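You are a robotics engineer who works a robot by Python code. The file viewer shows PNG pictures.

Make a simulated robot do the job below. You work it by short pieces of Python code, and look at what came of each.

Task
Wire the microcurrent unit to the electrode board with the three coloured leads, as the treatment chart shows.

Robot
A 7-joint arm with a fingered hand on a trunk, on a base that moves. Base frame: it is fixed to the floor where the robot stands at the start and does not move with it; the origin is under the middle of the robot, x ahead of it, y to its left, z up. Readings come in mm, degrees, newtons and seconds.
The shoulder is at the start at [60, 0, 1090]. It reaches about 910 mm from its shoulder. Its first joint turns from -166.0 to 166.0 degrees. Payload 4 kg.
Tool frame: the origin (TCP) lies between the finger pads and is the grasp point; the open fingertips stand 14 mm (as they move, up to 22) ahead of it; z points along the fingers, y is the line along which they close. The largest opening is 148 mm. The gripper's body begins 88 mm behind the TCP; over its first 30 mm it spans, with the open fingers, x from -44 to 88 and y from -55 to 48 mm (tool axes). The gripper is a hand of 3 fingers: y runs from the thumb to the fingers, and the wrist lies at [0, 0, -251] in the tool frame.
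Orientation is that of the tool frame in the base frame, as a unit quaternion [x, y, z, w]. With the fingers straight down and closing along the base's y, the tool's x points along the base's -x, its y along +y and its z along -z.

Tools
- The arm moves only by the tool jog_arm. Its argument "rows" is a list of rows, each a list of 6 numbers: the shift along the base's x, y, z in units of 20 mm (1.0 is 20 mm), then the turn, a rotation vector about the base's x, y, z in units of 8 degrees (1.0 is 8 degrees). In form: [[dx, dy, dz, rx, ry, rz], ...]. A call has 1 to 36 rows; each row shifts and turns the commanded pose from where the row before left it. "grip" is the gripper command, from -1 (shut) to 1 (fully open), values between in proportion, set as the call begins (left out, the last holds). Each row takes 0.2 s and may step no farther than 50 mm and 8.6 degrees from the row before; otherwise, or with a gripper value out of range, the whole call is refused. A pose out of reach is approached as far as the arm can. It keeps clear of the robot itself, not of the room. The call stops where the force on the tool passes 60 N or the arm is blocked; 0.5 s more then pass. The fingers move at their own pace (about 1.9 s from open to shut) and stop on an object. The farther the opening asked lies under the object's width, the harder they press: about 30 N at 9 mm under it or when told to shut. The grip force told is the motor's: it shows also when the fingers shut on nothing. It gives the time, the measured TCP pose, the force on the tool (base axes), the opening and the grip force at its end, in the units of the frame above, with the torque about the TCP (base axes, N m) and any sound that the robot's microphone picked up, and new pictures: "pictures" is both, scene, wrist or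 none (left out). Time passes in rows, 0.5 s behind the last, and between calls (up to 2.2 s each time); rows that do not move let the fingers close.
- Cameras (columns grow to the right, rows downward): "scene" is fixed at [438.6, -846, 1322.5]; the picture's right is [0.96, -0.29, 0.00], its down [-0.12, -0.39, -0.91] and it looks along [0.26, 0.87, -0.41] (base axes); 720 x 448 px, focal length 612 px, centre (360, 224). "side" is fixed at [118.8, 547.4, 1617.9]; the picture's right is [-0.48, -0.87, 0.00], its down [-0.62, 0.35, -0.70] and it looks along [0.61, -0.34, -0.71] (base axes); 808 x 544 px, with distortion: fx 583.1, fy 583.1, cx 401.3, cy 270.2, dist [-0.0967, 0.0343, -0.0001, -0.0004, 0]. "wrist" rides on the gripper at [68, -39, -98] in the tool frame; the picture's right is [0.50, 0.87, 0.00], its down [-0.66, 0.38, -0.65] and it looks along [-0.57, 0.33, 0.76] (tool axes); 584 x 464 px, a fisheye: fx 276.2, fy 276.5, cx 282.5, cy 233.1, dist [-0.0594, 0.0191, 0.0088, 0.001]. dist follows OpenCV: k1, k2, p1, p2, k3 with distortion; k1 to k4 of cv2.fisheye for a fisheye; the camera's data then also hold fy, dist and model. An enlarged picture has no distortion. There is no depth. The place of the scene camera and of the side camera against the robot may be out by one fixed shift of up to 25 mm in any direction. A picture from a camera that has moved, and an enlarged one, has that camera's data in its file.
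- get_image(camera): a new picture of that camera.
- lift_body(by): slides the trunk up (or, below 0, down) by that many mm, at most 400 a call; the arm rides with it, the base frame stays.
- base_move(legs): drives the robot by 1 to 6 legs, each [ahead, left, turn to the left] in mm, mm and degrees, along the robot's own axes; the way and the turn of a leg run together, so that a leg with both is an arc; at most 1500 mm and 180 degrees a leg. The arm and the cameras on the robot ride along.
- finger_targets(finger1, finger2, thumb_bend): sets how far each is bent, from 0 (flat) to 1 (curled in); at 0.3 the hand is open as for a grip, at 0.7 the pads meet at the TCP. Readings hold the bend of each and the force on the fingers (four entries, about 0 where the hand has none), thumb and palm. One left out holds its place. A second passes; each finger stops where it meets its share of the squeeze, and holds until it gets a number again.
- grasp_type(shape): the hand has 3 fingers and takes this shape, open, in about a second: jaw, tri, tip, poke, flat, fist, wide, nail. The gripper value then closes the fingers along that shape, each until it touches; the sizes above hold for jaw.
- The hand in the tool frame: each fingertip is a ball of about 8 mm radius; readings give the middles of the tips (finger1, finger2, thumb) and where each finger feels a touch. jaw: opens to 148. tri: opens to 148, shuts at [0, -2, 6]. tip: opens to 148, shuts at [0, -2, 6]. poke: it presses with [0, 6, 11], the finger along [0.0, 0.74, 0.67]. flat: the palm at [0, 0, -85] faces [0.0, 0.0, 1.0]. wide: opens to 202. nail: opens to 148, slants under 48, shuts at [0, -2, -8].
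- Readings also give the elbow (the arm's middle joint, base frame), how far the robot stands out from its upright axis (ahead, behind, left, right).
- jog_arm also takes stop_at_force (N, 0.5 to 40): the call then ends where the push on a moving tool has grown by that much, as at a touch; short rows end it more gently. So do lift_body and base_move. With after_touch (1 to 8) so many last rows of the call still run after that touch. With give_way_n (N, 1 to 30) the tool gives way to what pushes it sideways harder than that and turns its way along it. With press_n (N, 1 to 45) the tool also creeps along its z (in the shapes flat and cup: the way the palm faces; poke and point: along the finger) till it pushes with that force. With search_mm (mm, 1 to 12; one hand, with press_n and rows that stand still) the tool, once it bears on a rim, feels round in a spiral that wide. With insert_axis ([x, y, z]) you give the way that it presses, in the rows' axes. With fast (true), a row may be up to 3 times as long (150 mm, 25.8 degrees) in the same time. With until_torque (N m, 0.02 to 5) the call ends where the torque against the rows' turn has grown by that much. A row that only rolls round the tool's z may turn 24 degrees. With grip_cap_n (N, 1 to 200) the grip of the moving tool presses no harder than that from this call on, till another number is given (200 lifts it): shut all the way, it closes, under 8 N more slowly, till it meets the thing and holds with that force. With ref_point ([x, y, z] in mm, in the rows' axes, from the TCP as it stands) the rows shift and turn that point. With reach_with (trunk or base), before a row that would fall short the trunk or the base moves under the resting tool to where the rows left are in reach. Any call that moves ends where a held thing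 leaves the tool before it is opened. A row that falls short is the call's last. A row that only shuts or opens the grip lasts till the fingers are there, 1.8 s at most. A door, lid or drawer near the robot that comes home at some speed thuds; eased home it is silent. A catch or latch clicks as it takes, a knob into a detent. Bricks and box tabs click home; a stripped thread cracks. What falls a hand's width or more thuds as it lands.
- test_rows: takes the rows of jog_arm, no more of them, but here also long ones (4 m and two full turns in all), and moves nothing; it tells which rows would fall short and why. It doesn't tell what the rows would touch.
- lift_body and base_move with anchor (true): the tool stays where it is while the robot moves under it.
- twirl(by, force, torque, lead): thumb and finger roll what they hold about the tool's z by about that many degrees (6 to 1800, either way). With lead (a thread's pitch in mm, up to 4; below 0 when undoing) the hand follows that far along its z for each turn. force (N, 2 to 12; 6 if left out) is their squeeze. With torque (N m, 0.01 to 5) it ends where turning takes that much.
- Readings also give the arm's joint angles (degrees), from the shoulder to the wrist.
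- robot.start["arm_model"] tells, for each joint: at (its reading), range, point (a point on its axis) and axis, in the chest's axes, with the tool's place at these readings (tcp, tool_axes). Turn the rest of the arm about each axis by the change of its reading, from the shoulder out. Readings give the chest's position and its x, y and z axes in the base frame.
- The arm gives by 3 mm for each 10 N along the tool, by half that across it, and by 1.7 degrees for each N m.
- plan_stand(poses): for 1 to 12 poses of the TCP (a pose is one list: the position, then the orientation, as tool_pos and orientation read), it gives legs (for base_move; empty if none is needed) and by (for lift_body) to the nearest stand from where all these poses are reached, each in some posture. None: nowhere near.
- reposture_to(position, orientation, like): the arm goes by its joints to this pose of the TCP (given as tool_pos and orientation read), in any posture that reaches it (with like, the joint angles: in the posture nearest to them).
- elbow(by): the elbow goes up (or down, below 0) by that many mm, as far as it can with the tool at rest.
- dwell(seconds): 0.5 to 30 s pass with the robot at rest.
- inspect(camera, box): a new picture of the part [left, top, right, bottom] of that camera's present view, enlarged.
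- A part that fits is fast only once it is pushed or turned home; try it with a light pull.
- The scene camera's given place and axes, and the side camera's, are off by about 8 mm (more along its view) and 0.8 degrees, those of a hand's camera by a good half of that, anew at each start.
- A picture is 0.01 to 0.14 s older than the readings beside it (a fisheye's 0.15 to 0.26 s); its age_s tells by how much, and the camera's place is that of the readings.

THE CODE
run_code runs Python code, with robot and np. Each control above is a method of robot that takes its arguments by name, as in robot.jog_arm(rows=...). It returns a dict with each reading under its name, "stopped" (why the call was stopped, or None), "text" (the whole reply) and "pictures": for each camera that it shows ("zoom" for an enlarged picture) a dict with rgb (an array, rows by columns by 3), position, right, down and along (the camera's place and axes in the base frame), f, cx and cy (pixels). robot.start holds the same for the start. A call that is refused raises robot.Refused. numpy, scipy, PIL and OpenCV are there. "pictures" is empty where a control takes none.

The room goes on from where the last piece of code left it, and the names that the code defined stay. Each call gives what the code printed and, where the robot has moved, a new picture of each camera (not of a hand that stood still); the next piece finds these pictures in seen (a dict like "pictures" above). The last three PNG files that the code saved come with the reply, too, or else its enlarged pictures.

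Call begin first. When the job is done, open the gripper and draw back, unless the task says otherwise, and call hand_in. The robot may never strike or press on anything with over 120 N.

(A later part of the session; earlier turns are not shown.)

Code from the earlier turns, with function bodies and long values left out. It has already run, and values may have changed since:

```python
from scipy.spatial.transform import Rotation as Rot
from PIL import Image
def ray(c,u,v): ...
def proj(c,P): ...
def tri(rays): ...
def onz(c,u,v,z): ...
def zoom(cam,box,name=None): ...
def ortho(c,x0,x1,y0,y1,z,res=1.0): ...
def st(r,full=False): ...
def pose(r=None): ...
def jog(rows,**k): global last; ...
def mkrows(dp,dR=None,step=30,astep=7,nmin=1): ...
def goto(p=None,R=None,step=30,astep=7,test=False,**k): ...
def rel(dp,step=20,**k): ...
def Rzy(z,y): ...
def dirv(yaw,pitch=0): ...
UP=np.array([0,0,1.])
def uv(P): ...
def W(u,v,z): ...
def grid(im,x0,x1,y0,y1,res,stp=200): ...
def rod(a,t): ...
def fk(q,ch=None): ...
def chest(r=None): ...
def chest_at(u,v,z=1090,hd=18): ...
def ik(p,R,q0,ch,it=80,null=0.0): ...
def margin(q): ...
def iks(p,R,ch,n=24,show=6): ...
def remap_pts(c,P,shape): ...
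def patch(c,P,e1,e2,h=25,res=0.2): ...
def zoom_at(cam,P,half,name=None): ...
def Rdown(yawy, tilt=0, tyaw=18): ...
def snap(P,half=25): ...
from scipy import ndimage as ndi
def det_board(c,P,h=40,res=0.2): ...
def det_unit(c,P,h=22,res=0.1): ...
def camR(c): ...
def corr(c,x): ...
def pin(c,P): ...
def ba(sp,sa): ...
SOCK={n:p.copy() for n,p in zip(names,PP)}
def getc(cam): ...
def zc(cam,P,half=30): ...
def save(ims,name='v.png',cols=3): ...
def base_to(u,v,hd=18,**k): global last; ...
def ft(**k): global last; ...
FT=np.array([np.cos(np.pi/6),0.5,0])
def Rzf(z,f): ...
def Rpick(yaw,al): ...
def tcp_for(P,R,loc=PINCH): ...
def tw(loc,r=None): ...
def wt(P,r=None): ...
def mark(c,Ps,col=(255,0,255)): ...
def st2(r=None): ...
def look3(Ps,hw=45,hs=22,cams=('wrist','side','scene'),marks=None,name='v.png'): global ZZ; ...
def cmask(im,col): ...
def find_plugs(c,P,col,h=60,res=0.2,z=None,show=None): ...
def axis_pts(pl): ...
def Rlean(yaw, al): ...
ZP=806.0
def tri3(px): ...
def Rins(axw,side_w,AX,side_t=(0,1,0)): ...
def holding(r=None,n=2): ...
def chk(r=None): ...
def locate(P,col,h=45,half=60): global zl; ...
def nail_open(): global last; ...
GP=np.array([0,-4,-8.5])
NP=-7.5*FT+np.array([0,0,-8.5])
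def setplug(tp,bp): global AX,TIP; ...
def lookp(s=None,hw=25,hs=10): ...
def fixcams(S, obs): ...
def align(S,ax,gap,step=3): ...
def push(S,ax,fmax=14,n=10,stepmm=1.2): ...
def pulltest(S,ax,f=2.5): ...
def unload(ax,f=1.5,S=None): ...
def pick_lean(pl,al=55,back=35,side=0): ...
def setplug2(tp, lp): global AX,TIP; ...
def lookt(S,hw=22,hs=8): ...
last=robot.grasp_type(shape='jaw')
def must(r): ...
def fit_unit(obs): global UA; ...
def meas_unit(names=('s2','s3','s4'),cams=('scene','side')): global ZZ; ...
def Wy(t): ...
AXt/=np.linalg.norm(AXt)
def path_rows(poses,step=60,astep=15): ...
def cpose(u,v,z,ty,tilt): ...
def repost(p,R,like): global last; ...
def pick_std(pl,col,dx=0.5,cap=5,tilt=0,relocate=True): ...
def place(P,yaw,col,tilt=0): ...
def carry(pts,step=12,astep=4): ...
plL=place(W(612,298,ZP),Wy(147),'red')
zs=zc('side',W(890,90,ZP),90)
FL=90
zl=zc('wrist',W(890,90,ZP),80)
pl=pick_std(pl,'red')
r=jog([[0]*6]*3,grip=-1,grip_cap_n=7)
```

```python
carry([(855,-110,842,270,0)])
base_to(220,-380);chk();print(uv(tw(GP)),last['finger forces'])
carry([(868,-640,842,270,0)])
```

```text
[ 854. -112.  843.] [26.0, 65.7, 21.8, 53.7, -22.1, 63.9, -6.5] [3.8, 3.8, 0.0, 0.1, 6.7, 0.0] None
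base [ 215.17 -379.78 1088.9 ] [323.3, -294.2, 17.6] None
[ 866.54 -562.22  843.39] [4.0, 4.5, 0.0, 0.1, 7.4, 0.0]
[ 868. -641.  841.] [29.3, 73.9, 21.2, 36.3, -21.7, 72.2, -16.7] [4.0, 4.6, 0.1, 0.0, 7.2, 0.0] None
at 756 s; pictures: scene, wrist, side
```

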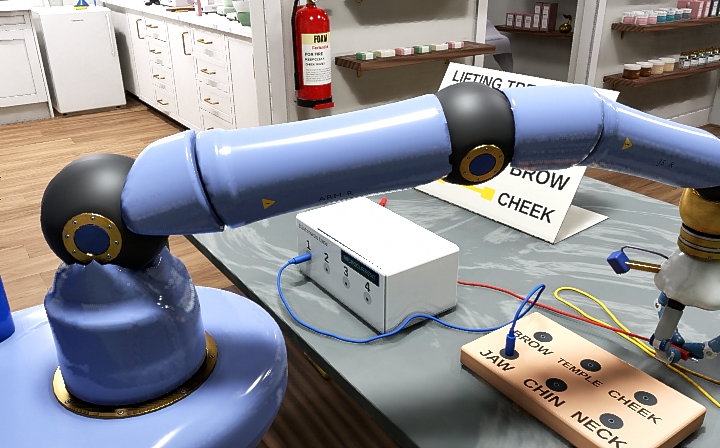

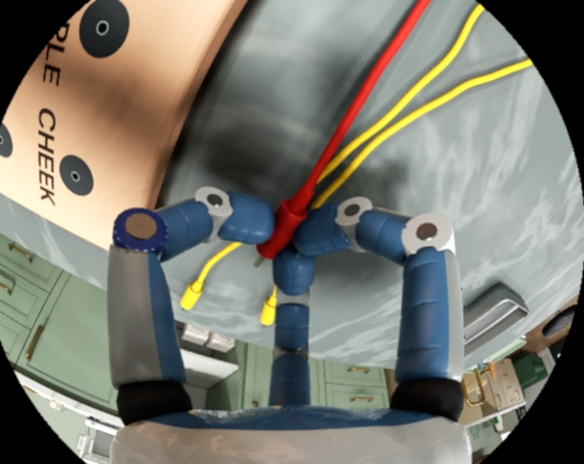

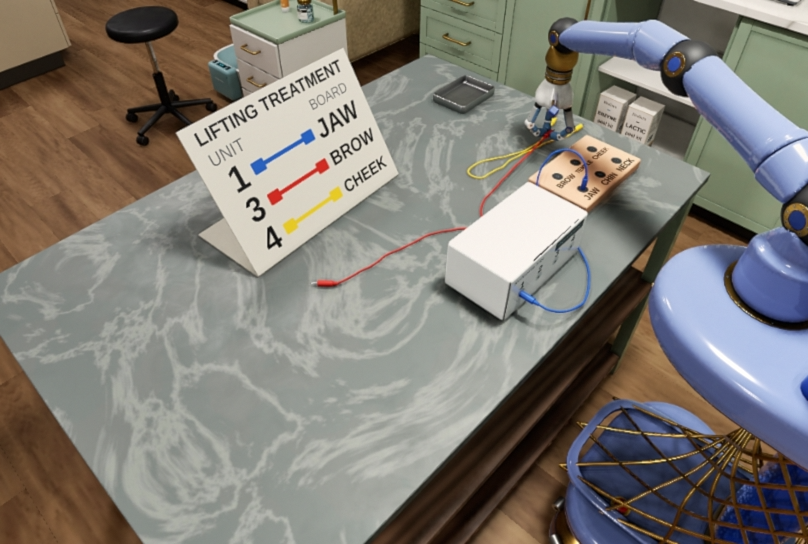

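```python
from PIL import ImageDraw
def topmap(cam,u0,v0,h,z=802,res=0.8,name='map.png'):
    c=zc(cam,np.array([W(u0+a*h,v0+b*h,z) for a in(-1,1) for b in(-1,1)]),5)
    im=patch(c,W(u0,v0,z),-dirv(108),-dirv(18),h,res);I=Image.fromarray(im.astype(np.uint8));d=ImageDraw.Draw(I);N=im.shape[0]/2
    for u in range(int(np.ceil((u0-h)/50))*50,u0+h,50):
        y=N-(u-u0)/res;d.line([(0,y),(2*N,y)],fill=(0,255,255) if u%100==0 else (0,110,110));d.text((2,y),str(u),fill=(255,255,255))
    for v in range(int(np.ceil((v0-h)/50))*50,v0+h,50):
        x=N-(v-v0)/res;d.line([(x,0),(x,2*N)],fill=(0,255,255) if v%100==0 else (0,110,110));d.text((x+2,2),str(v),fill=(255,255,255))
    I.save(name)
topmap('side',850,-400,220,res=0.55)
```

```text
at 758 s; pictures: map.png
```

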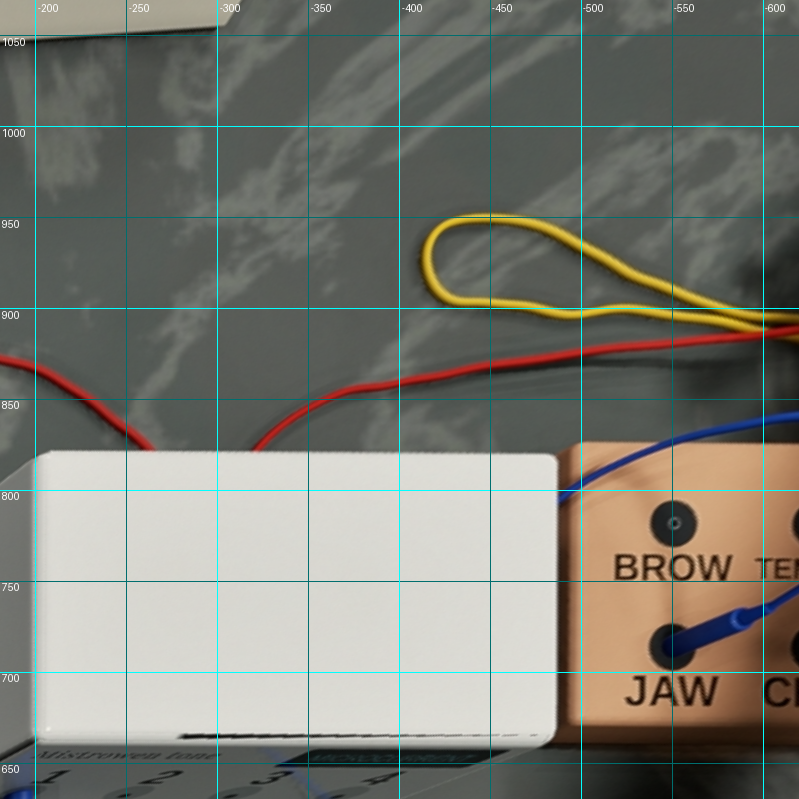

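```python
carry([(865,-500,845,270,0),(868,-370,835,270,0),(862,-385,824,270,0)])
pl=place(W(862,-390,ZP),Wy(270),'red')
r=rel([0,0,80],step=20);st(r)
```

```text
[ 864. -500.  846.] [20.9, 61.2, 20.2, 62.0, -20.6, 59.8, -0.7] [4.2, 4.3, 0.0, 0.0, 7.1, 0.0] None
[ 868. -371.  835.] [9.3, 61.4, 21.1, 64.2, -21.7, 58.3, 12.6] [4.2, 4.3, 0.0, 0.0, 7.1, 0.0] None
[ 864. -382.  825.] [10.9, 61.1, 20.8, 67.1, -21.9, 55.1, 11.8] [4.4, 4.3, 0.0, 0.0, 7.0, 0.0] None
t 770.6 pos [ 945.6 -103.9  800.5] F [0.  0.1 1.2] M [-0.01 -0.02 -0.01] w 13.0 gf 7.3 stopped stopped in row 13: the force on the tool changed by as much as was asked; the commanded pose now lies on the row's line, as far along as the tool got
red centre [ 940.95 -105.04  806.  ] uv [ 862.44 -390.66] yaw -103.2 L 29.8 w 13.8
t 775.0 pos [ 941.8 -103.8  919.7] F [ 0.1 -0.1 -0.2] M [0.   0.02 0.  ] w 37.3 gf 0.1 stopped None
at 775 s; pictures: scene, wrist, side, 869_zoom.png
```

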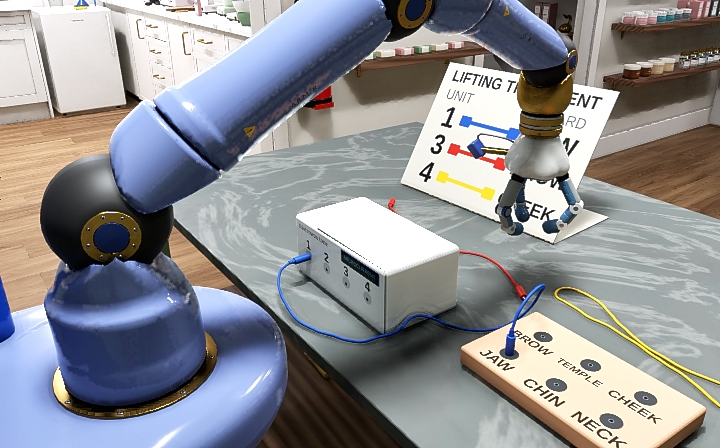

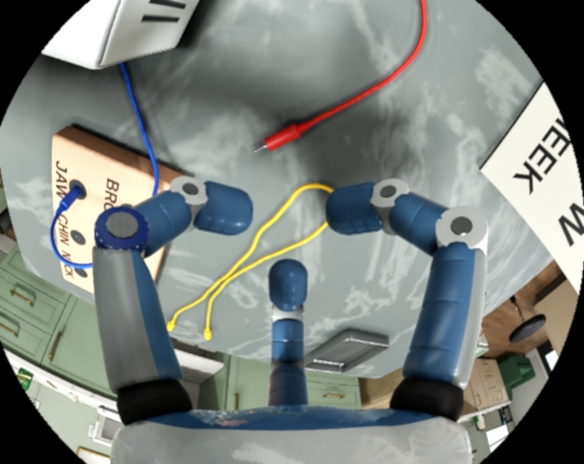

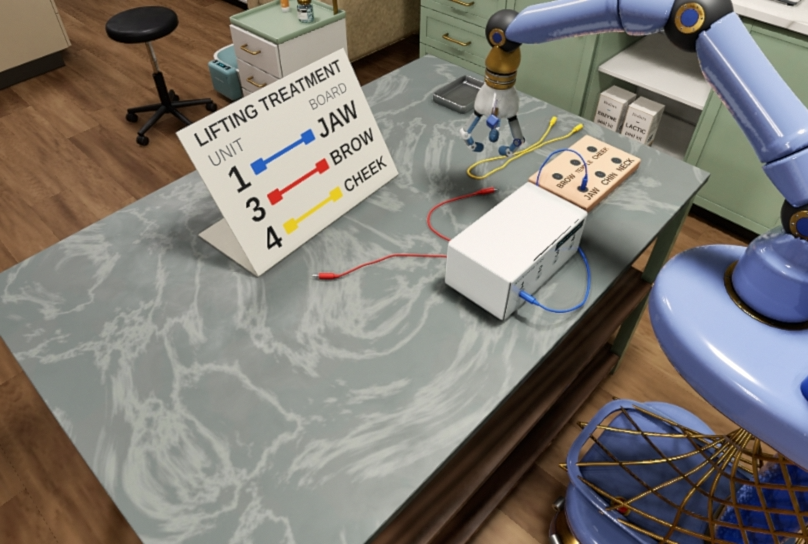

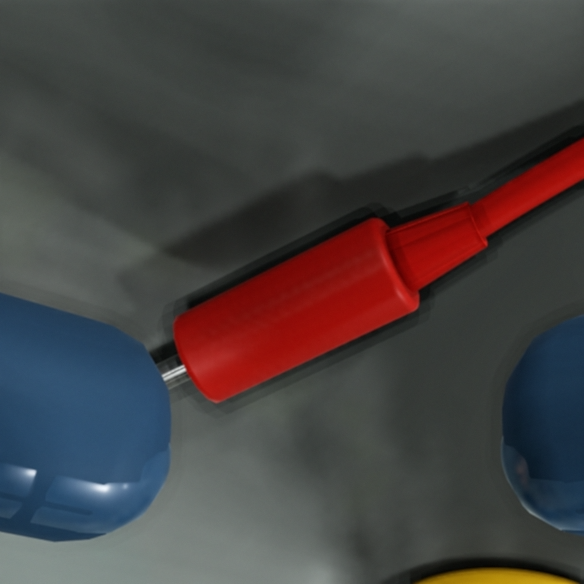

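```python
P=np.array([pl['tip'],pl['tip']-53*dirv(pl['yaw'])])
look3(P,hw=30,hs=14,marks=P)
```

```text
at 775 s; pictures: v.png
```

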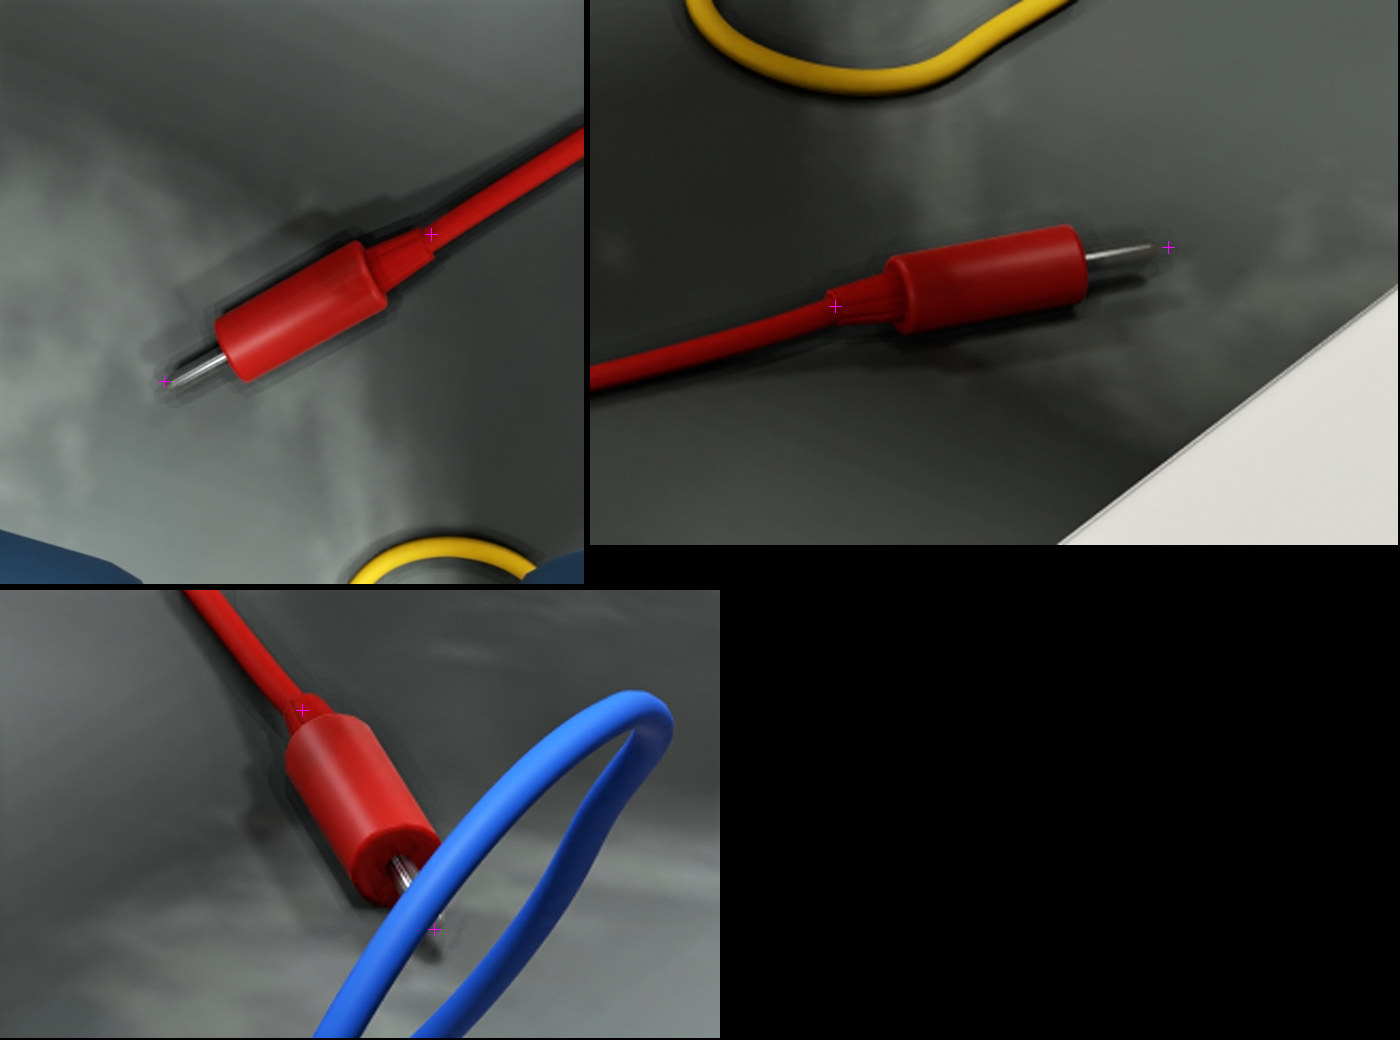

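```python
def carve(col,lo,hi,cams=('wrist','side','scene'),step=2.0,dil=2,need=None):
    g=np.stack(np.meshgrid(*[np.arange(a,b,step) for a,b in zip(lo,hi)],indexing='ij'),-1).reshape(-1,3)
    P=g[:,:1]*dirv(18)+g[:,1:2]*dirv(108)+g[:,2:]*UP
    C=np.array([W(a,b,c) for a in(lo[0],hi[0]) for b in(lo[1],hi[1]) for c in(lo[2],hi[2])])
    cnt=np.zeros(len(P),int);zs=[]
    for cam in cams:
        z=zc(cam,C,3);zs.append(z);m=ndi.binary_dilation(cmask(z['rgb'],col),iterations=dil)
        px=np.round(proj(z,P)).astype(int);ok=(px[:,0]>=0)&(px[:,0]<m.shape[1])&(px[:,1]>=0)&(px[:,1]<m.shape[0])
        h=np.zeros(len(P),bool);h[ok]=m[px[ok,1],px[ok,0]];cnt+=h
    return g[cnt>=(need or len(cams))],zs
Gb,zs=carve('blue',(660,-580,800),(830,-400,960),cams=('side','scene'))
print(len(Gb))
from scipy.cluster.vq import kmeans2
c,l=kmeans2(Gb,16,minit='++',seed=0);print(c[np.argsort(c[:,0])].round(0))
```

```text
1929
[[ 686. -483.  858.]
 [ 692. -495.  866.]
 [ 697. -510.  847.]
 [ 698. -514.  834.]
 [ 698. -511.  858.]
 [ 698. -509.  873.]
 [ 698. -508.  837.]
 [ 707. -513.  890.]
 [ 720. -514.  902.]
 [ 736. -512.  909.]
 [ 753. -506.  910.]
 [ 769. -497.  903.]
 [ 779. -485.  889.]
 [ 782. -458.  837.]
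 [ 784. -475.  874.]
 [ 785. -466.  856.]]
at 775 s; pictures: 876_zoom.png, 877_zoom.png
```

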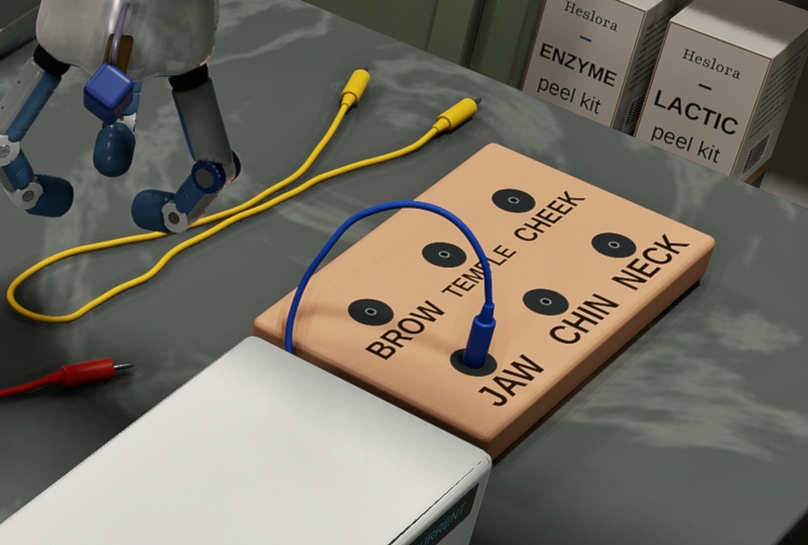

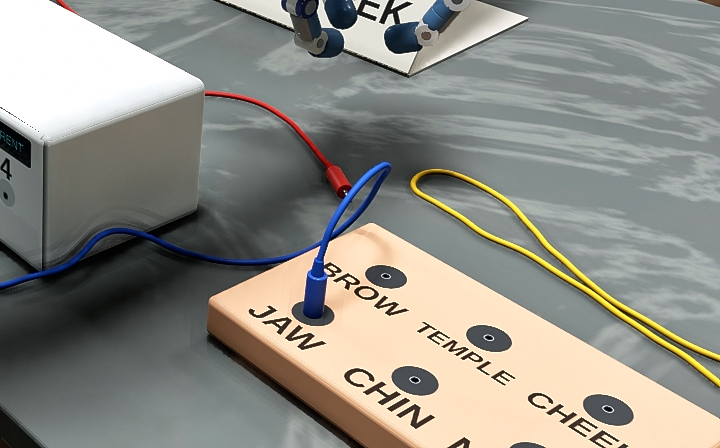

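```python
ch=chest()
print('lean');o=iks(pl['c'],Rpick(pl['yaw'],55),ch,n=40,show=8)
for hd in (120,135,150):
    print('brow',hd);o=iks(SOCK['brow']+[0,0,30],Rins(-UP,dirv(Wy(hd)),AXt,-FT),ch,n=30)
print(last['joint angles'])
```

```text
lean
brow 120
   [ 25.  75.   9.  37.   9. 104.  96.] margin 11.0 elbow uv [ 580. -519. 1140.]
   [  40.   88.   74.   37.  132. -111.  -64.] margin 4.0 elbow uv [ 555. -571. 1090.]
   [  10.   79.  -42.   37. -129. -112.  -98.] margin 3.0 elbow uv [ 601. -467. 1124.]
brow 135
brow 150
[12.0, 51.4, 21.8, 66.3, -18.7, 65.5, 9.5]
at 775 s; pictures: none, as the robot has not moved
```

```python
pl=pick_std(pl,'red')
carry([(850,-450,822,270,0),(850,-435,822,285,0)])
pl=place(W(850,-432,ZP),Wy(285),'red')
r=rel([0,0,80],step=20);st(r)
print(pl['yaw']-18+360)
print('lean');o=iks(pl['c'],Rpick(pl['yaw'],55),chest(),n=40,show=8)
```

```text
red centre [ 942.29 -105.34  806.  ] uv [ 863.61 -391.37] yaw -103.2 L 31.0 w 12.5
t 780.3 pos [ 947.4 -107.2  800.3] F [ 0.6 -0.1  1. ] M [-0.02 -0.01 -0.02] w 37.3 gf 0.0 stopped stopped in row 10: the force on the tool changed by as much as was asked; the commanded pose now lies on the row's line, as far along as the tool got
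t 783.3 pos [ 947.3 -106.8  809.1] F [ 0.4 -1.1 -0.6] M [-0.04 -0.01  0.01] w 15.7 gf 4.8 stopped None
  bend [0.73, 0.73, 0.58] ff [2.4, 2.4, 0.0, 0.0, 4.7, 0.0] tips [[10.3, 7.8, -9.2], [-11.0, 7.1, -10.6], [0.1, -17.5, -9.3]] touch [[12.6, 1.1, -7.9], [-9.9, -0.2, -8.5], [-0.4, -11.4, -8.0]]
[ 850. -451.  822.] [17.1, 59.6, 18.8, 70.3, -20.3, 53.1, 4.8] [2.5, 2.5, 0.0, 0.0, 5.0, 0.0] None
[ 852. -436.  822.] [16.9, 59.8, 21.7, 70.7, -23.4, 53.5, -6.8] [2.6, 2.6, 0.0, 0.1, 5.1, 0.1] None
t 790.4 pos [ 942.8 -144.3  799.9] F [-0.3  0.3  1.9] M [0.02 0.   0.  ] w 15.4 gf 5.1 stopped stopped in row 14: the force on the tool changed by as much as was asked; the commanded pose now lies on the row's line, as far along as the tool got
red centre [ 939.08 -149.38  806.  ] uv [ 846.96 -432.26] yaw -102.4 L 29.2 w 14.1
t 795.7 pos [ 943.1 -146.7  919.7] F [ 0.5 -0.7  0.4] M [-0.02  0.05 -0.03] w 36.3 gf 0.0 stopped None
239.56359523416683
lean
   [ -23.   96.  -85.   33. -124.  -95.  -10.] margin 20.0 elbow uv [ 598. -284. 1053.]
   [  4.  85.  41.  33. 113. -98.  21.] margin 17.0 elbow uv [ 614. -382. 1094.]
   [   1.   83.   30.   33.  -56.   95. -161.] margin 11.0 elbow uv [ 613. -373. 1100.]
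   [-23.  94. -78.  33.  49.  93. 172.] margin 0.0 elbow uv [ 599. -285. 1060.]
at 796 s; pictures: scene, wrist, side, 881_zoom.png, 894_zoom.png
```

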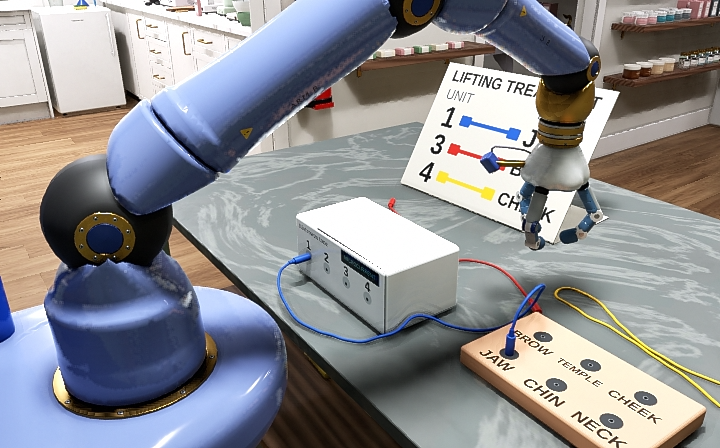

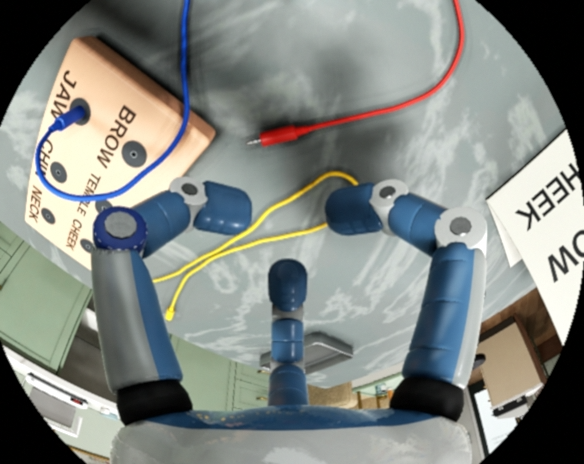

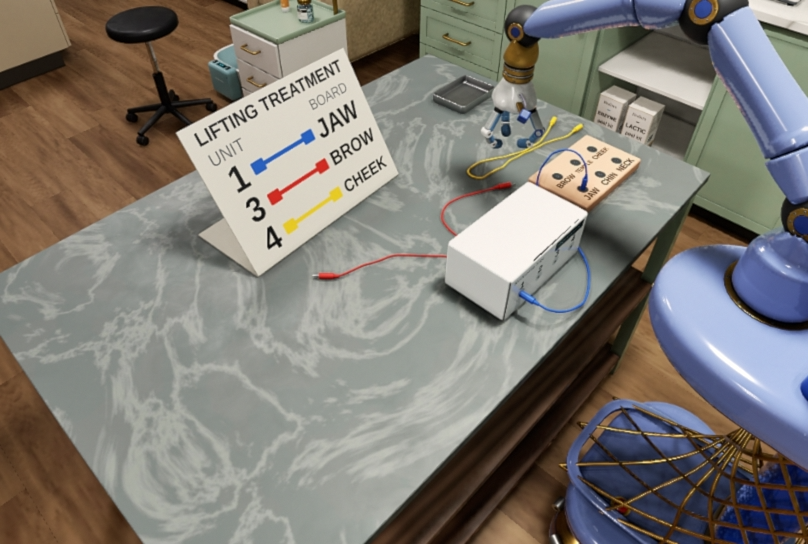

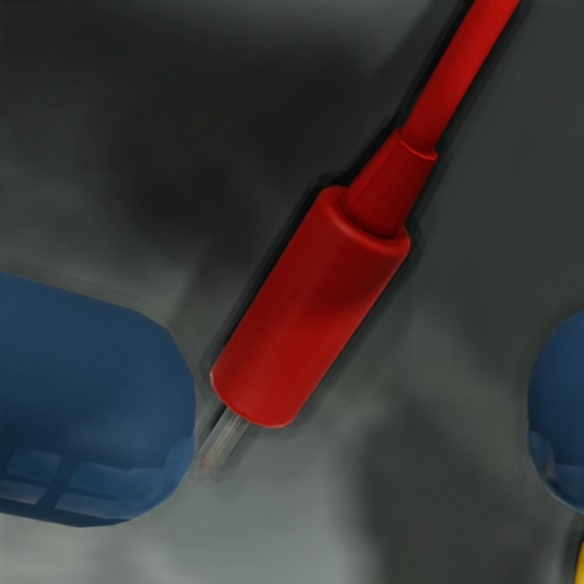

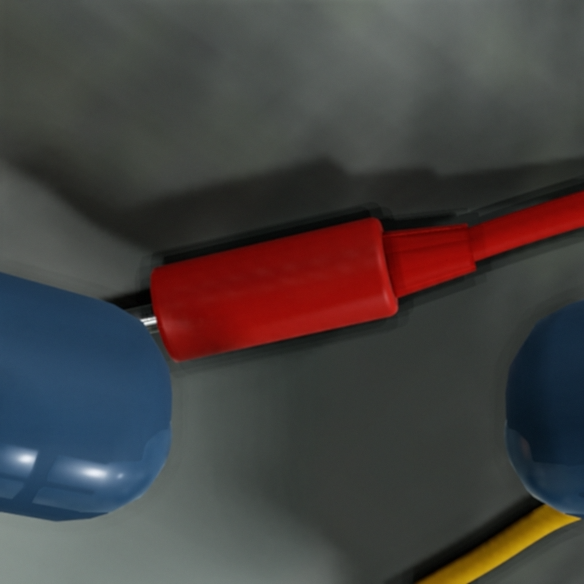

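```python
for (u,v,z) in [(234,-400,1090),(234,-250,1090),(234,-150,1090),(234,-400,1150)]:
    print('base',u,v,z,'lean');o=iks(pl['c'],Rpick(pl['yaw'],55),chest_at(u,v,z),n=30,show=4)
for (u,v,z) in [(234,-400,1090),(234,-550,1090),(234,-400,1170),(234,-550,1170)]:
    print('base',u,v,z,'brow');o=iks(SOCK['brow']+[0,0,40],Rins(-UP,dirv(Wy(115)),AXt,-FT),chest_at(u,v,z),n=30,show=4)
```

```text
base 234 -400 1090 lean
   [ -30.   94.  -82.   45. -126.  -91.  -12.] margin 24.0 elbow uv [ 601. -261. 1060.]
   [  6.  80.  40.  45. 116. -95.  28.] margin 20.0 elbow uv [ 631. -411. 1121.]
   [   3.   78.   31.   45.  -55.   92. -154.] margin 18.0 elbow uv [ 630. -399. 1129.]
   [-30.  93. -79.  45.  51.  90. 169.] margin 3.0 elbow uv [ 602. -262. 1065.]
base 234 -250 1090 lean
   [ 20.  79.  39.  48. 112. -89.  18.] margin 26.0 elbow uv [ 618. -342. 1128.]
   [ -18.   95.  -85.   48. -125.  -84.  -25.] margin 23.0 elbow uv [ 624. -181. 1055.]
   [-17.  92. -76.  48.  47.  81. 157.] margin 15.0 elbow uv [ 625. -183. 1070.]
   [ -15.   86.  -60.   48. -150.  -77.  -17.] margin 14.0 elbow uv [ 628. -194. 1098.]
base 234 -150 1090 lean
   [ 26.  83.  40.  36. 107. -88.   5.] margin 27.0 elbow uv [ 609. -274. 1101.]
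   [  -4.   97.  -89.   36. -122.  -83.  -28.] margin 21.0 elbow uv [ 630. -165. 1049.]
   [ -3.  92. -72.  36.  41.  79. 155.] margin 17.0 elbow uv [ 631. -169. 1069.]
base 234 -400 1150 lean
   [  4.  88.  41.  38. 113. -93.  28.] margin 22.0 elbow uv [ 632. -400. 1133.]
   [ -27.  100.  -80.   38. -125.  -89.   -7.] margin 18.0 elbow uv [ 604. -281. 1087.]
   [   1.   86.   30.   38.  -56.   89. -154.] margin 18.0 elbow uv [ 632. -388. 1141.]
base 234 -400 1090 brow
   [26. 65.  6. 56. 14. 94. 97.] margin 21.0 elbow uv [ 585. -536. 1199.]
   [  50.   86.   77.   56.  135. -103.  -51.] margin 12.0 elbow uv [ 539. -633. 1106.]
   [   6.   71.  -40.   56. -131. -105. -100.] margin 10.0 elbow uv [ 617. -456. 1174.]
   [-131.  -84. -108.   56.  139. -101.  -53.] margin 0.0 elbow uv [ 541. -630. 1117.]
base 234 -550 1090 brow
   [ 10.  57.   1.  72.  25.  82. 103.] margin 33.0 elbow uv [ 593. -600. 1242.]
   [ 44.  88.  83.  72. 134. -91. -32.] margin 24.0 elbow uv [ 561. -758. 1097.]
   [ -12.   63.  -37.   72. -127.  -95.  -93.] margin 20.0 elbow uv [ 606. -509. 1216.]
   [-137.  -82. -105.   72.  141.  -87.  -36.] margin 2.0 elbow uv [ 563. -753. 1125.]
base 234 -400 1170 brow
   [24. 74.  4. 52. 15. 90. 95.] margin 25.0 elbow uv [ 599. -536. 1225.]
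   [ 47.  93.  73.  52. 131. -99. -56.] margin 16.0 elbow uv [ 547. -624. 1143.]
   [   6.   80.  -40.   52. -126. -101. -101.] margin 14.0 elbow uv [ 626. -462. 1199.]
base 234 -550 1170 brow
   [ 9. 67. -0. 69. 27. 77. 99.] margin 38.0 elbow uv [ 614. -599. 1270.]
   [ 42.  94.  77.  69. 131. -86. -37.] margin 24.0 elbow uv [ 566. -750. 1141.]
   [ -11.   73.  -37.   69. -122.  -91.  -96.] margin 24.0 elbow uv [ 623. -509. 1241.]
at 796 s; pictures: none, as the robot has not moved
```

```python
r=rel([0,0,70],step=25);must(r)
base_to(230,-230)
R=Rpick(pl['yaw'],55)
# turn clockwise about the vertical in steps, then lean
p0,R0=pose()
Ph=tcp_for(pl['c']+[0,0,110],R,NP)
o=iks(Ph,R,chest(),n=30)
Rmid=Rot.from_euler('z',-80,degrees=True)*R0
rows=path_rows([(W(850,-380,980),Rmid),(Ph,R),(Ph-[0,0,110],R)]);print(len(rows),robot.test_rows(rows=rows)['text'])
```

```text
base [ 231.83 -224.63 1088.6 ] [289.2, -141.6, 17.2] None
   [ -17.   87.  -91.   50. -127.  -90.  -34.] margin 25.0 elbow uv [ 625. -169. 1105.]
   [-16.  82. -78.  50.  40.  86. 150.] margin 22.0 elbow uv [ 624. -172. 1131.]
   [ 22.  68.  38.  50. 116. -94.  10.] margin 21.0 elbow uv [ 597. -332. 1190.]
   [  23.   68.   39.   50.  -65.   95. -170.] margin 2.0 elbow uv [ 597. -333. 1189.]
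16 every row is in reach
fingertips at the last pose, as now bent (base frame): [[933.0, -177.0, 826.0], [917.0, -140.0, 803.0], [963.0, -150.0, 803.0]]
at 798 s; pictures: scene, wrist, side
```

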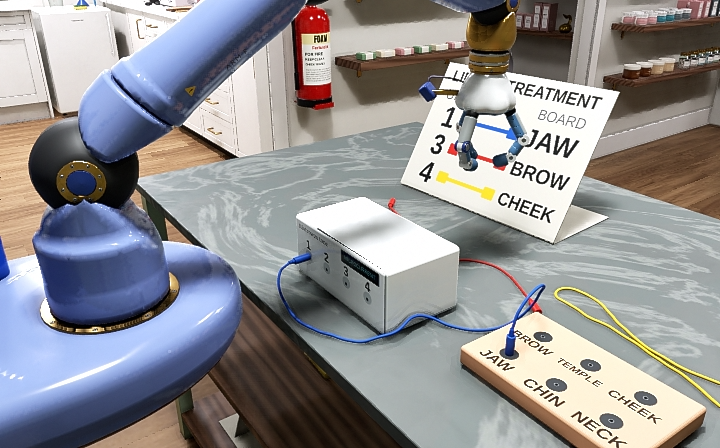

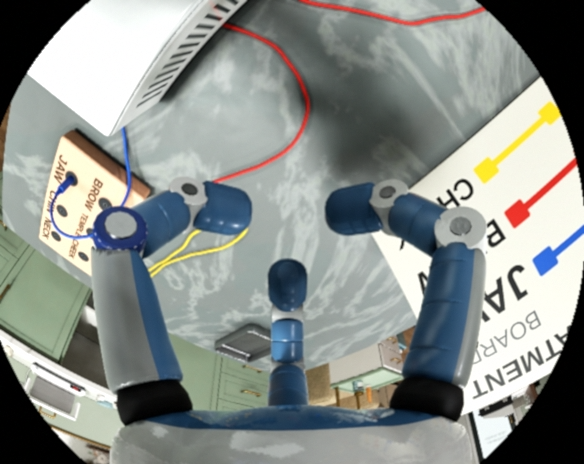

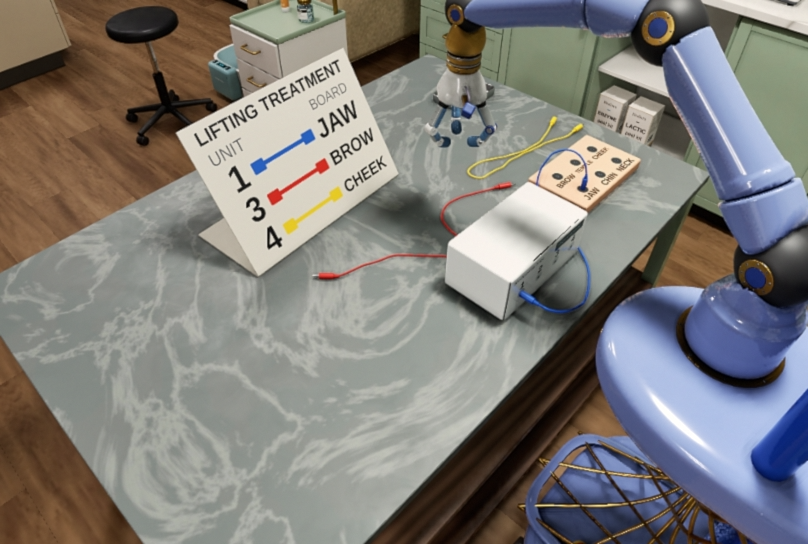

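```python
r=goto(W(850,-380,980),Rmid,step=25);must(r)
r=goto(Ph,R,step=20);must(r);print(r['joint angles'])
r=goto(Ph-[0,0,65],R,step=15);must(r);print(r['joint angles'])
pl2=locate(pl['c'],'red',h=45)
```

```text
[-5.2, 66.5, -32.6, 49.9, -4.0, 78.9, 168.5]
[-4.7, 72.4, -31.8, 49.0, -2.4, 74.8, 171.3]
Traceback (most recent call last):
  File "code101", line 4, in <module>
    pl2=locate(pl['c'],'red',h=45)
  File "code32", line 11, in locate
    q=[p for p in q if 25<p['L']<36];q.sort(key=lambda p:np.linalg.norm(p['c'][:2]-np.array(P)[:2]));return q[0]
                                                                                                            ~^^^
IndexError: list index out of range
at 807 s; pictures: scene, wrist, side, 906_zoom.png
```

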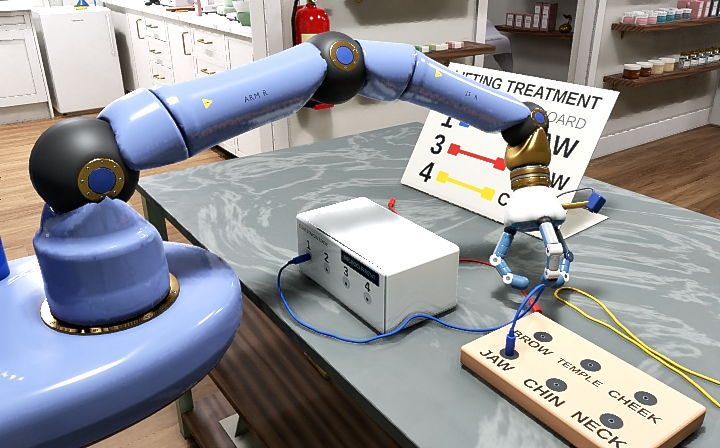

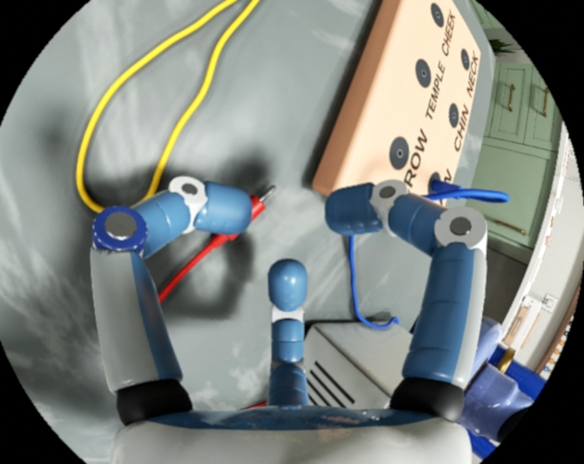

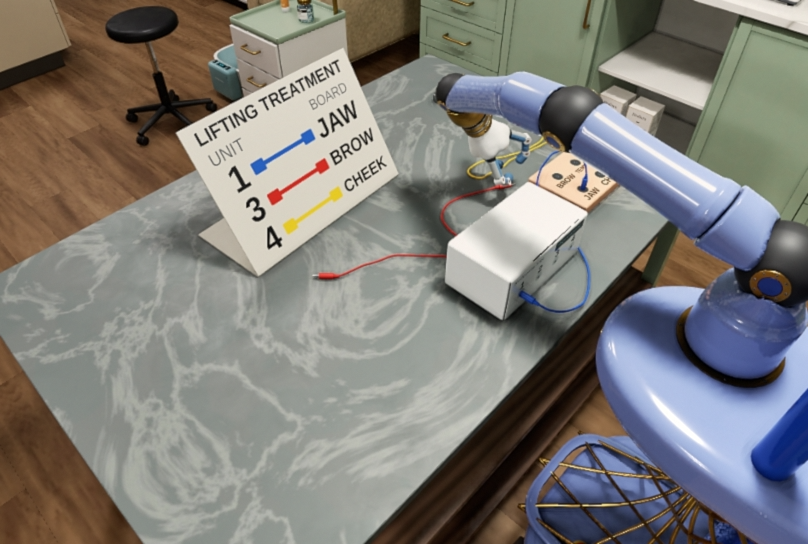

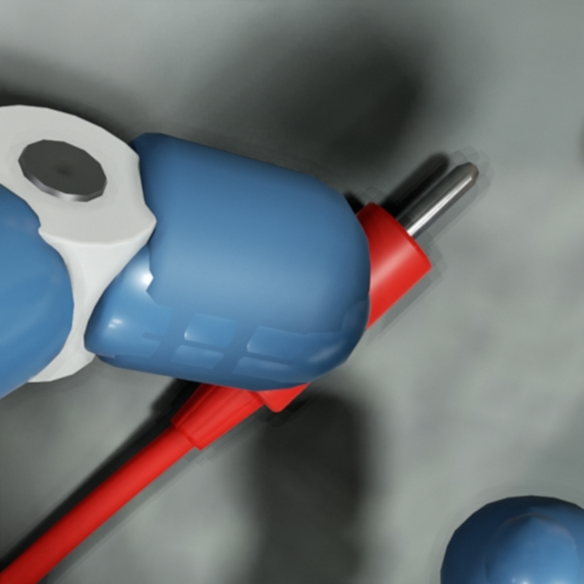

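```python
def onz(z,px,zz=ZP):
    o,d=ray(z,px[0],px[1]);return o+d*(zz-o[2])/d[2]
t=onz(zl,(477,166));b=onz(zl,(186,433));d=t-b;yw=np.degrees(np.arctan2(d[1],d[0]));print(t,b,np.linalg.norm(d),yw,'prev',pl['tip'],pl['yaw'])
last=robot.elbow(by=-55);print(last['joint angles'],last['stopped'])
```

```text
[ 930.73 -177.31  806.  ] [ 942.11 -126.34  806.  ] 52.222111690228814 -102.58729645842462 prev [ 933.05 -176.73  806.  ] -102.43640476583319
[-14.6, 82.1, -67.0, 49.5, 33.3, 79.5, 155.9] None
at 809 s; pictures: scene, wrist, side
```

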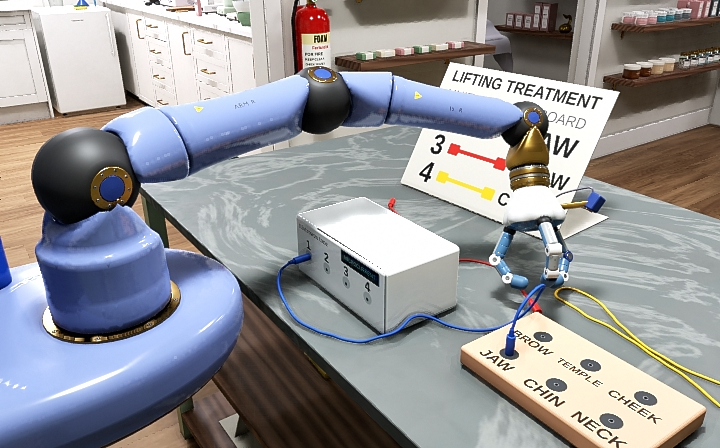

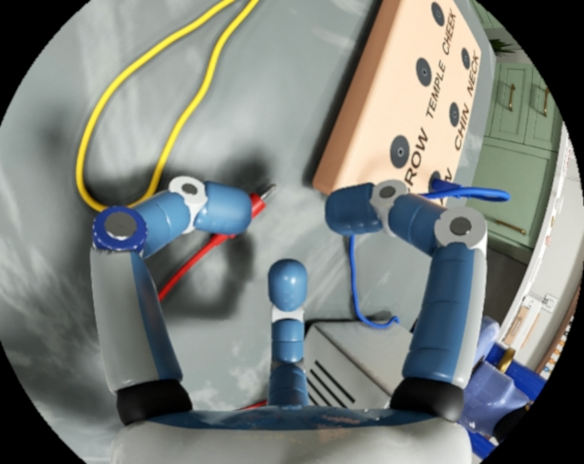

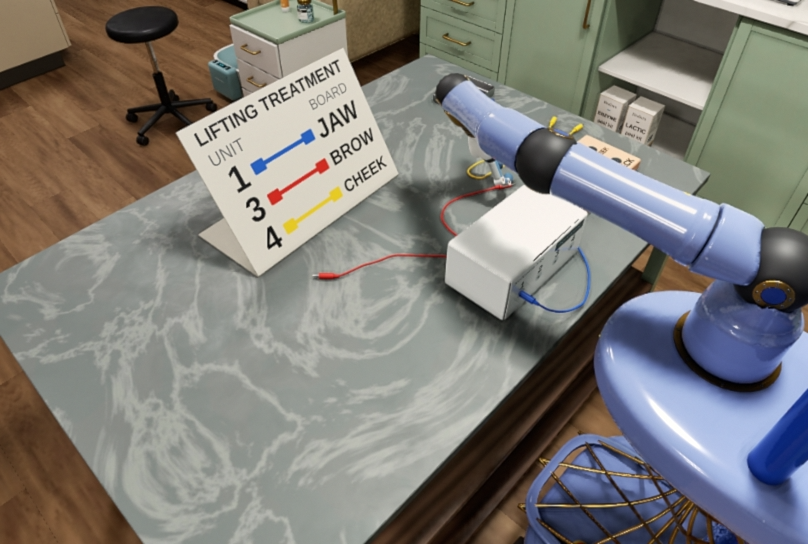

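```python
pl=dict(pl);pl['tip']=(pl['tip']+t)/2
pick_lean(pl)
robot.dwell(seconds=0.5)
TIP=np.array([13,5,22.5]);AX=AXt.copy();lookp()
```

```text
t 810.3 pos [ 938.  -154.4  836. ] F [ 0.6 -0.5  0.5] M [-0.02  0.   -0.03] w 29.1 gf 0.1 stopped None
[-13.7, 83.8, -66.3, 46.8, 33.4, 80.3, 157.4]
[828.09 807.28 808.73] pinch off [1.08 1.44 3.3 ]
[826.32 809.84 810.01] [0.0, 0.2, 0.0, 0.0, 0.7, 0.0]
t 818.4 pos [ 936.7 -152.1  807.2] F [ 0.  -0.7  5.8] M [ 0.01 -0.03 -0.01] w 10.2 gf 4.1 stopped None
  bend [0.74, 0.72, 0.6] ff [4.5, 5.7, 0.0, 0.0, 5.1, 0.0] tips [[7.6, 4.9, -10.2], [-11.1, 8.0, -8.4], [0.5, -12.8, -8.3]] touch [[3.1, 1.0, -3.3], [-8.7, 1.1, -2.0], [-4.8, -7.9, -2.5]]
t 819.7 pos [ 935.7 -151.9  816.7] F [-0.2 -0.7  0. ] M [ 0.01  0.01 -0.01] w 9.9 gf 3.3 stopped None
  bend [0.74, 0.72, 0.6] ff [0.4, 4.6, 0.1, 0.0, 4.9, 0.0] tips [[8.3, 5.4, -8.8], [-11.8, 8.3, -7.9], [0.5, -12.8, -8.3]] touch [[4.0, 3.0, -2.0], [-9.9, 1.0, -2.8], [-4.6, -8.0, -2.2]]
t 824.4 pos [ 935.7 -151.9  816.6] F [0.4 0.  0.1] M [-0.01  0.04  0.01] w 8.3 gf 14.8 stopped None
  bend [0.76, 0.72, 0.61] ff [5.0, 15.9, 0.1, 0.0, 15.9, 0.0] tips [[4.7, 2.6, -10.9], [-11.5, 6.9, -8.0], [0.5, -12.8, -8.3]] touch [[-0.1, 1.3, -4.3], [-9.6, 0.7, -1.7], [-5.1, -8.3, -0.8]]
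at 825 s; pictures: scene, wrist, side, v.png
```

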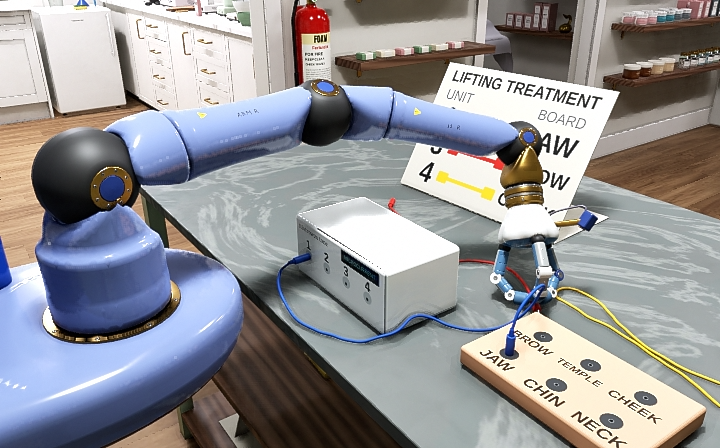

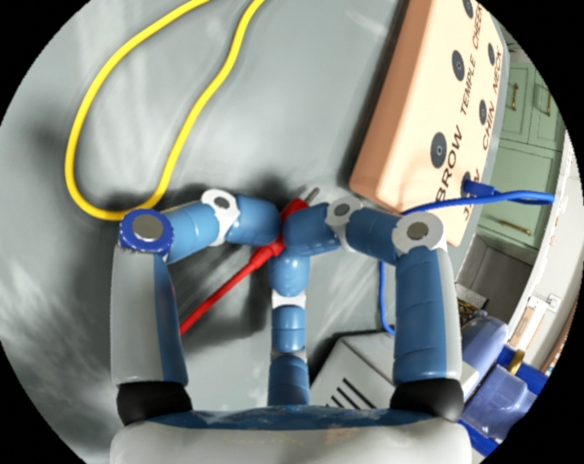

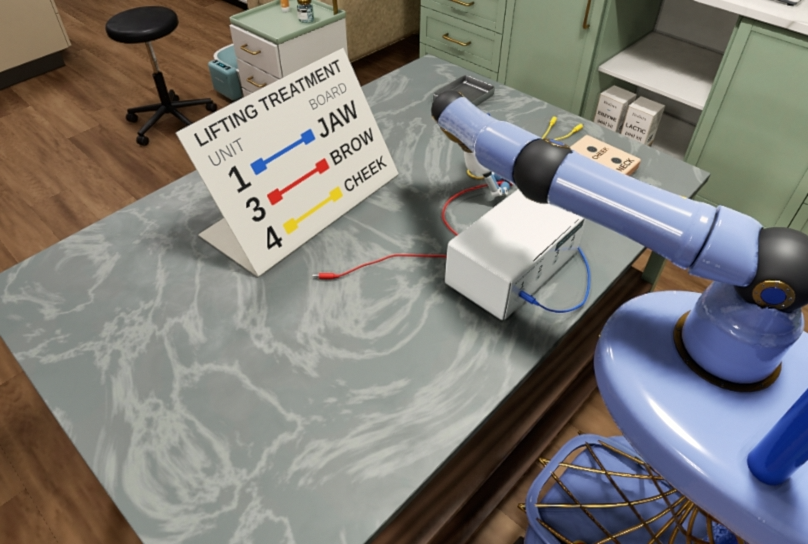

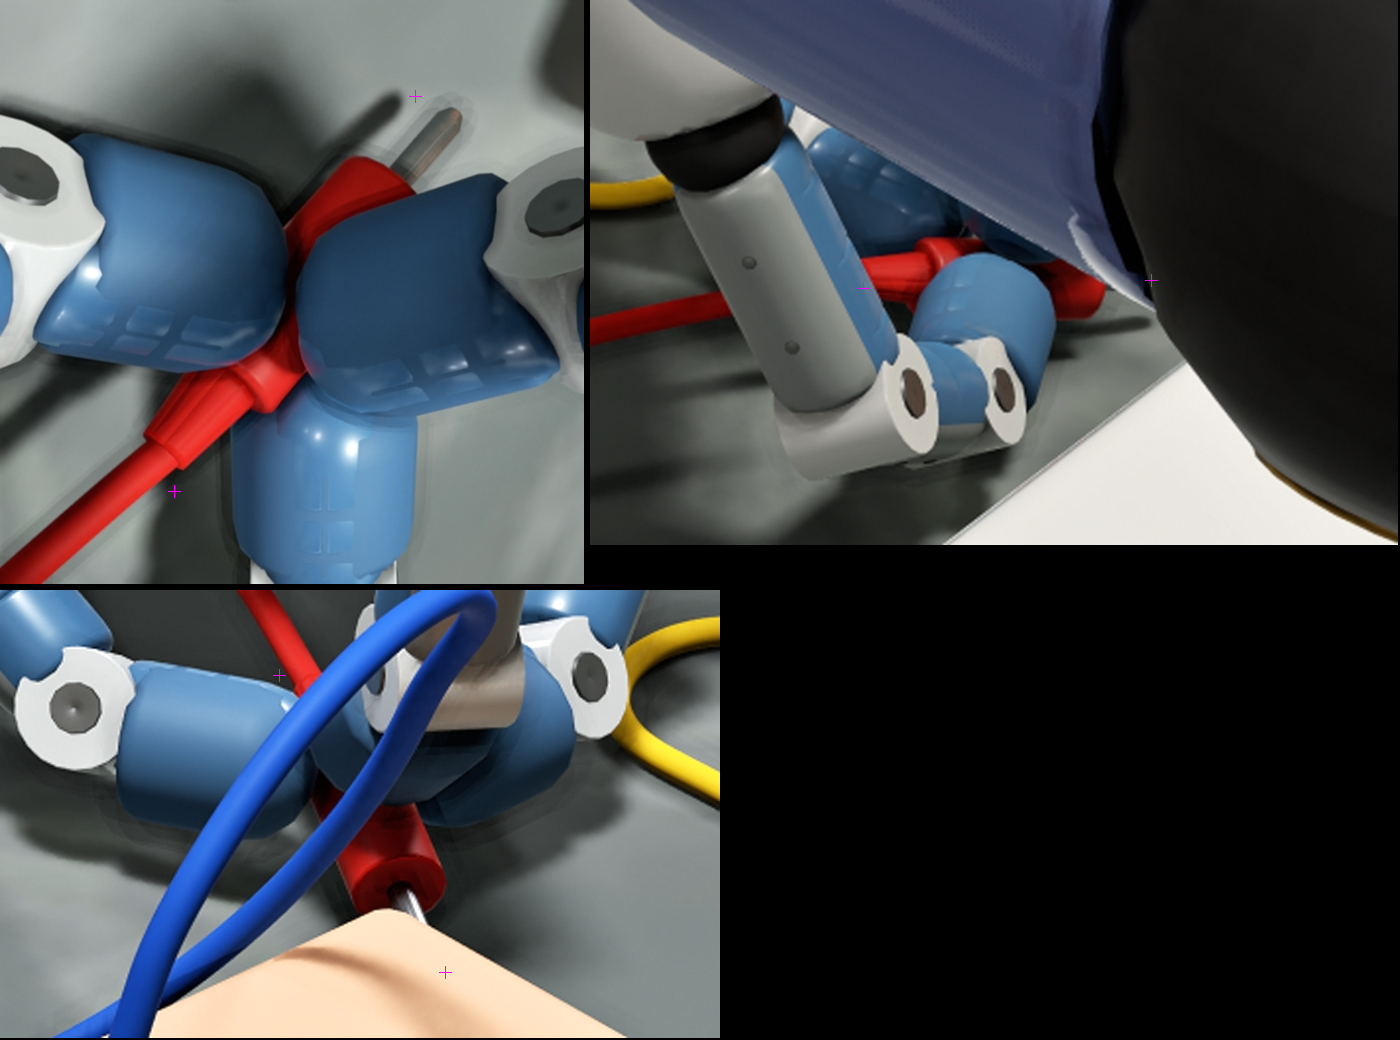

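```python
r=rel([0,0,25],step=5);must(r);chk()
r=rel([0,0,35],step=7,grip=-1,grip_cap_n=15);must(r);chk();st2()
robot.dwell(seconds=0.5);lookp()
```

```text
t 827.7 pos [ 936.8 -152.9  877.5] F [0.1 0.4 0. ] M [ 0.04 -0.03 -0.02] w 7.9 gf 10.7 stopped None
  bend [0.75, 0.72, 0.61] ff [2.7, 13.9, 0.0, 0.0, 13.3, 0.1] tips [[7.3, 3.6, -8.5], [-11.9, 6.0, -9.3], [0.9, -11.8, -9.7]] touch [[3.1, 1.2, -1.7], [-10.2, 1.2, -4.8], [-3.6, -7.7, -5.3]]
at 828 s; pictures: scene, wrist, side, v.png
```

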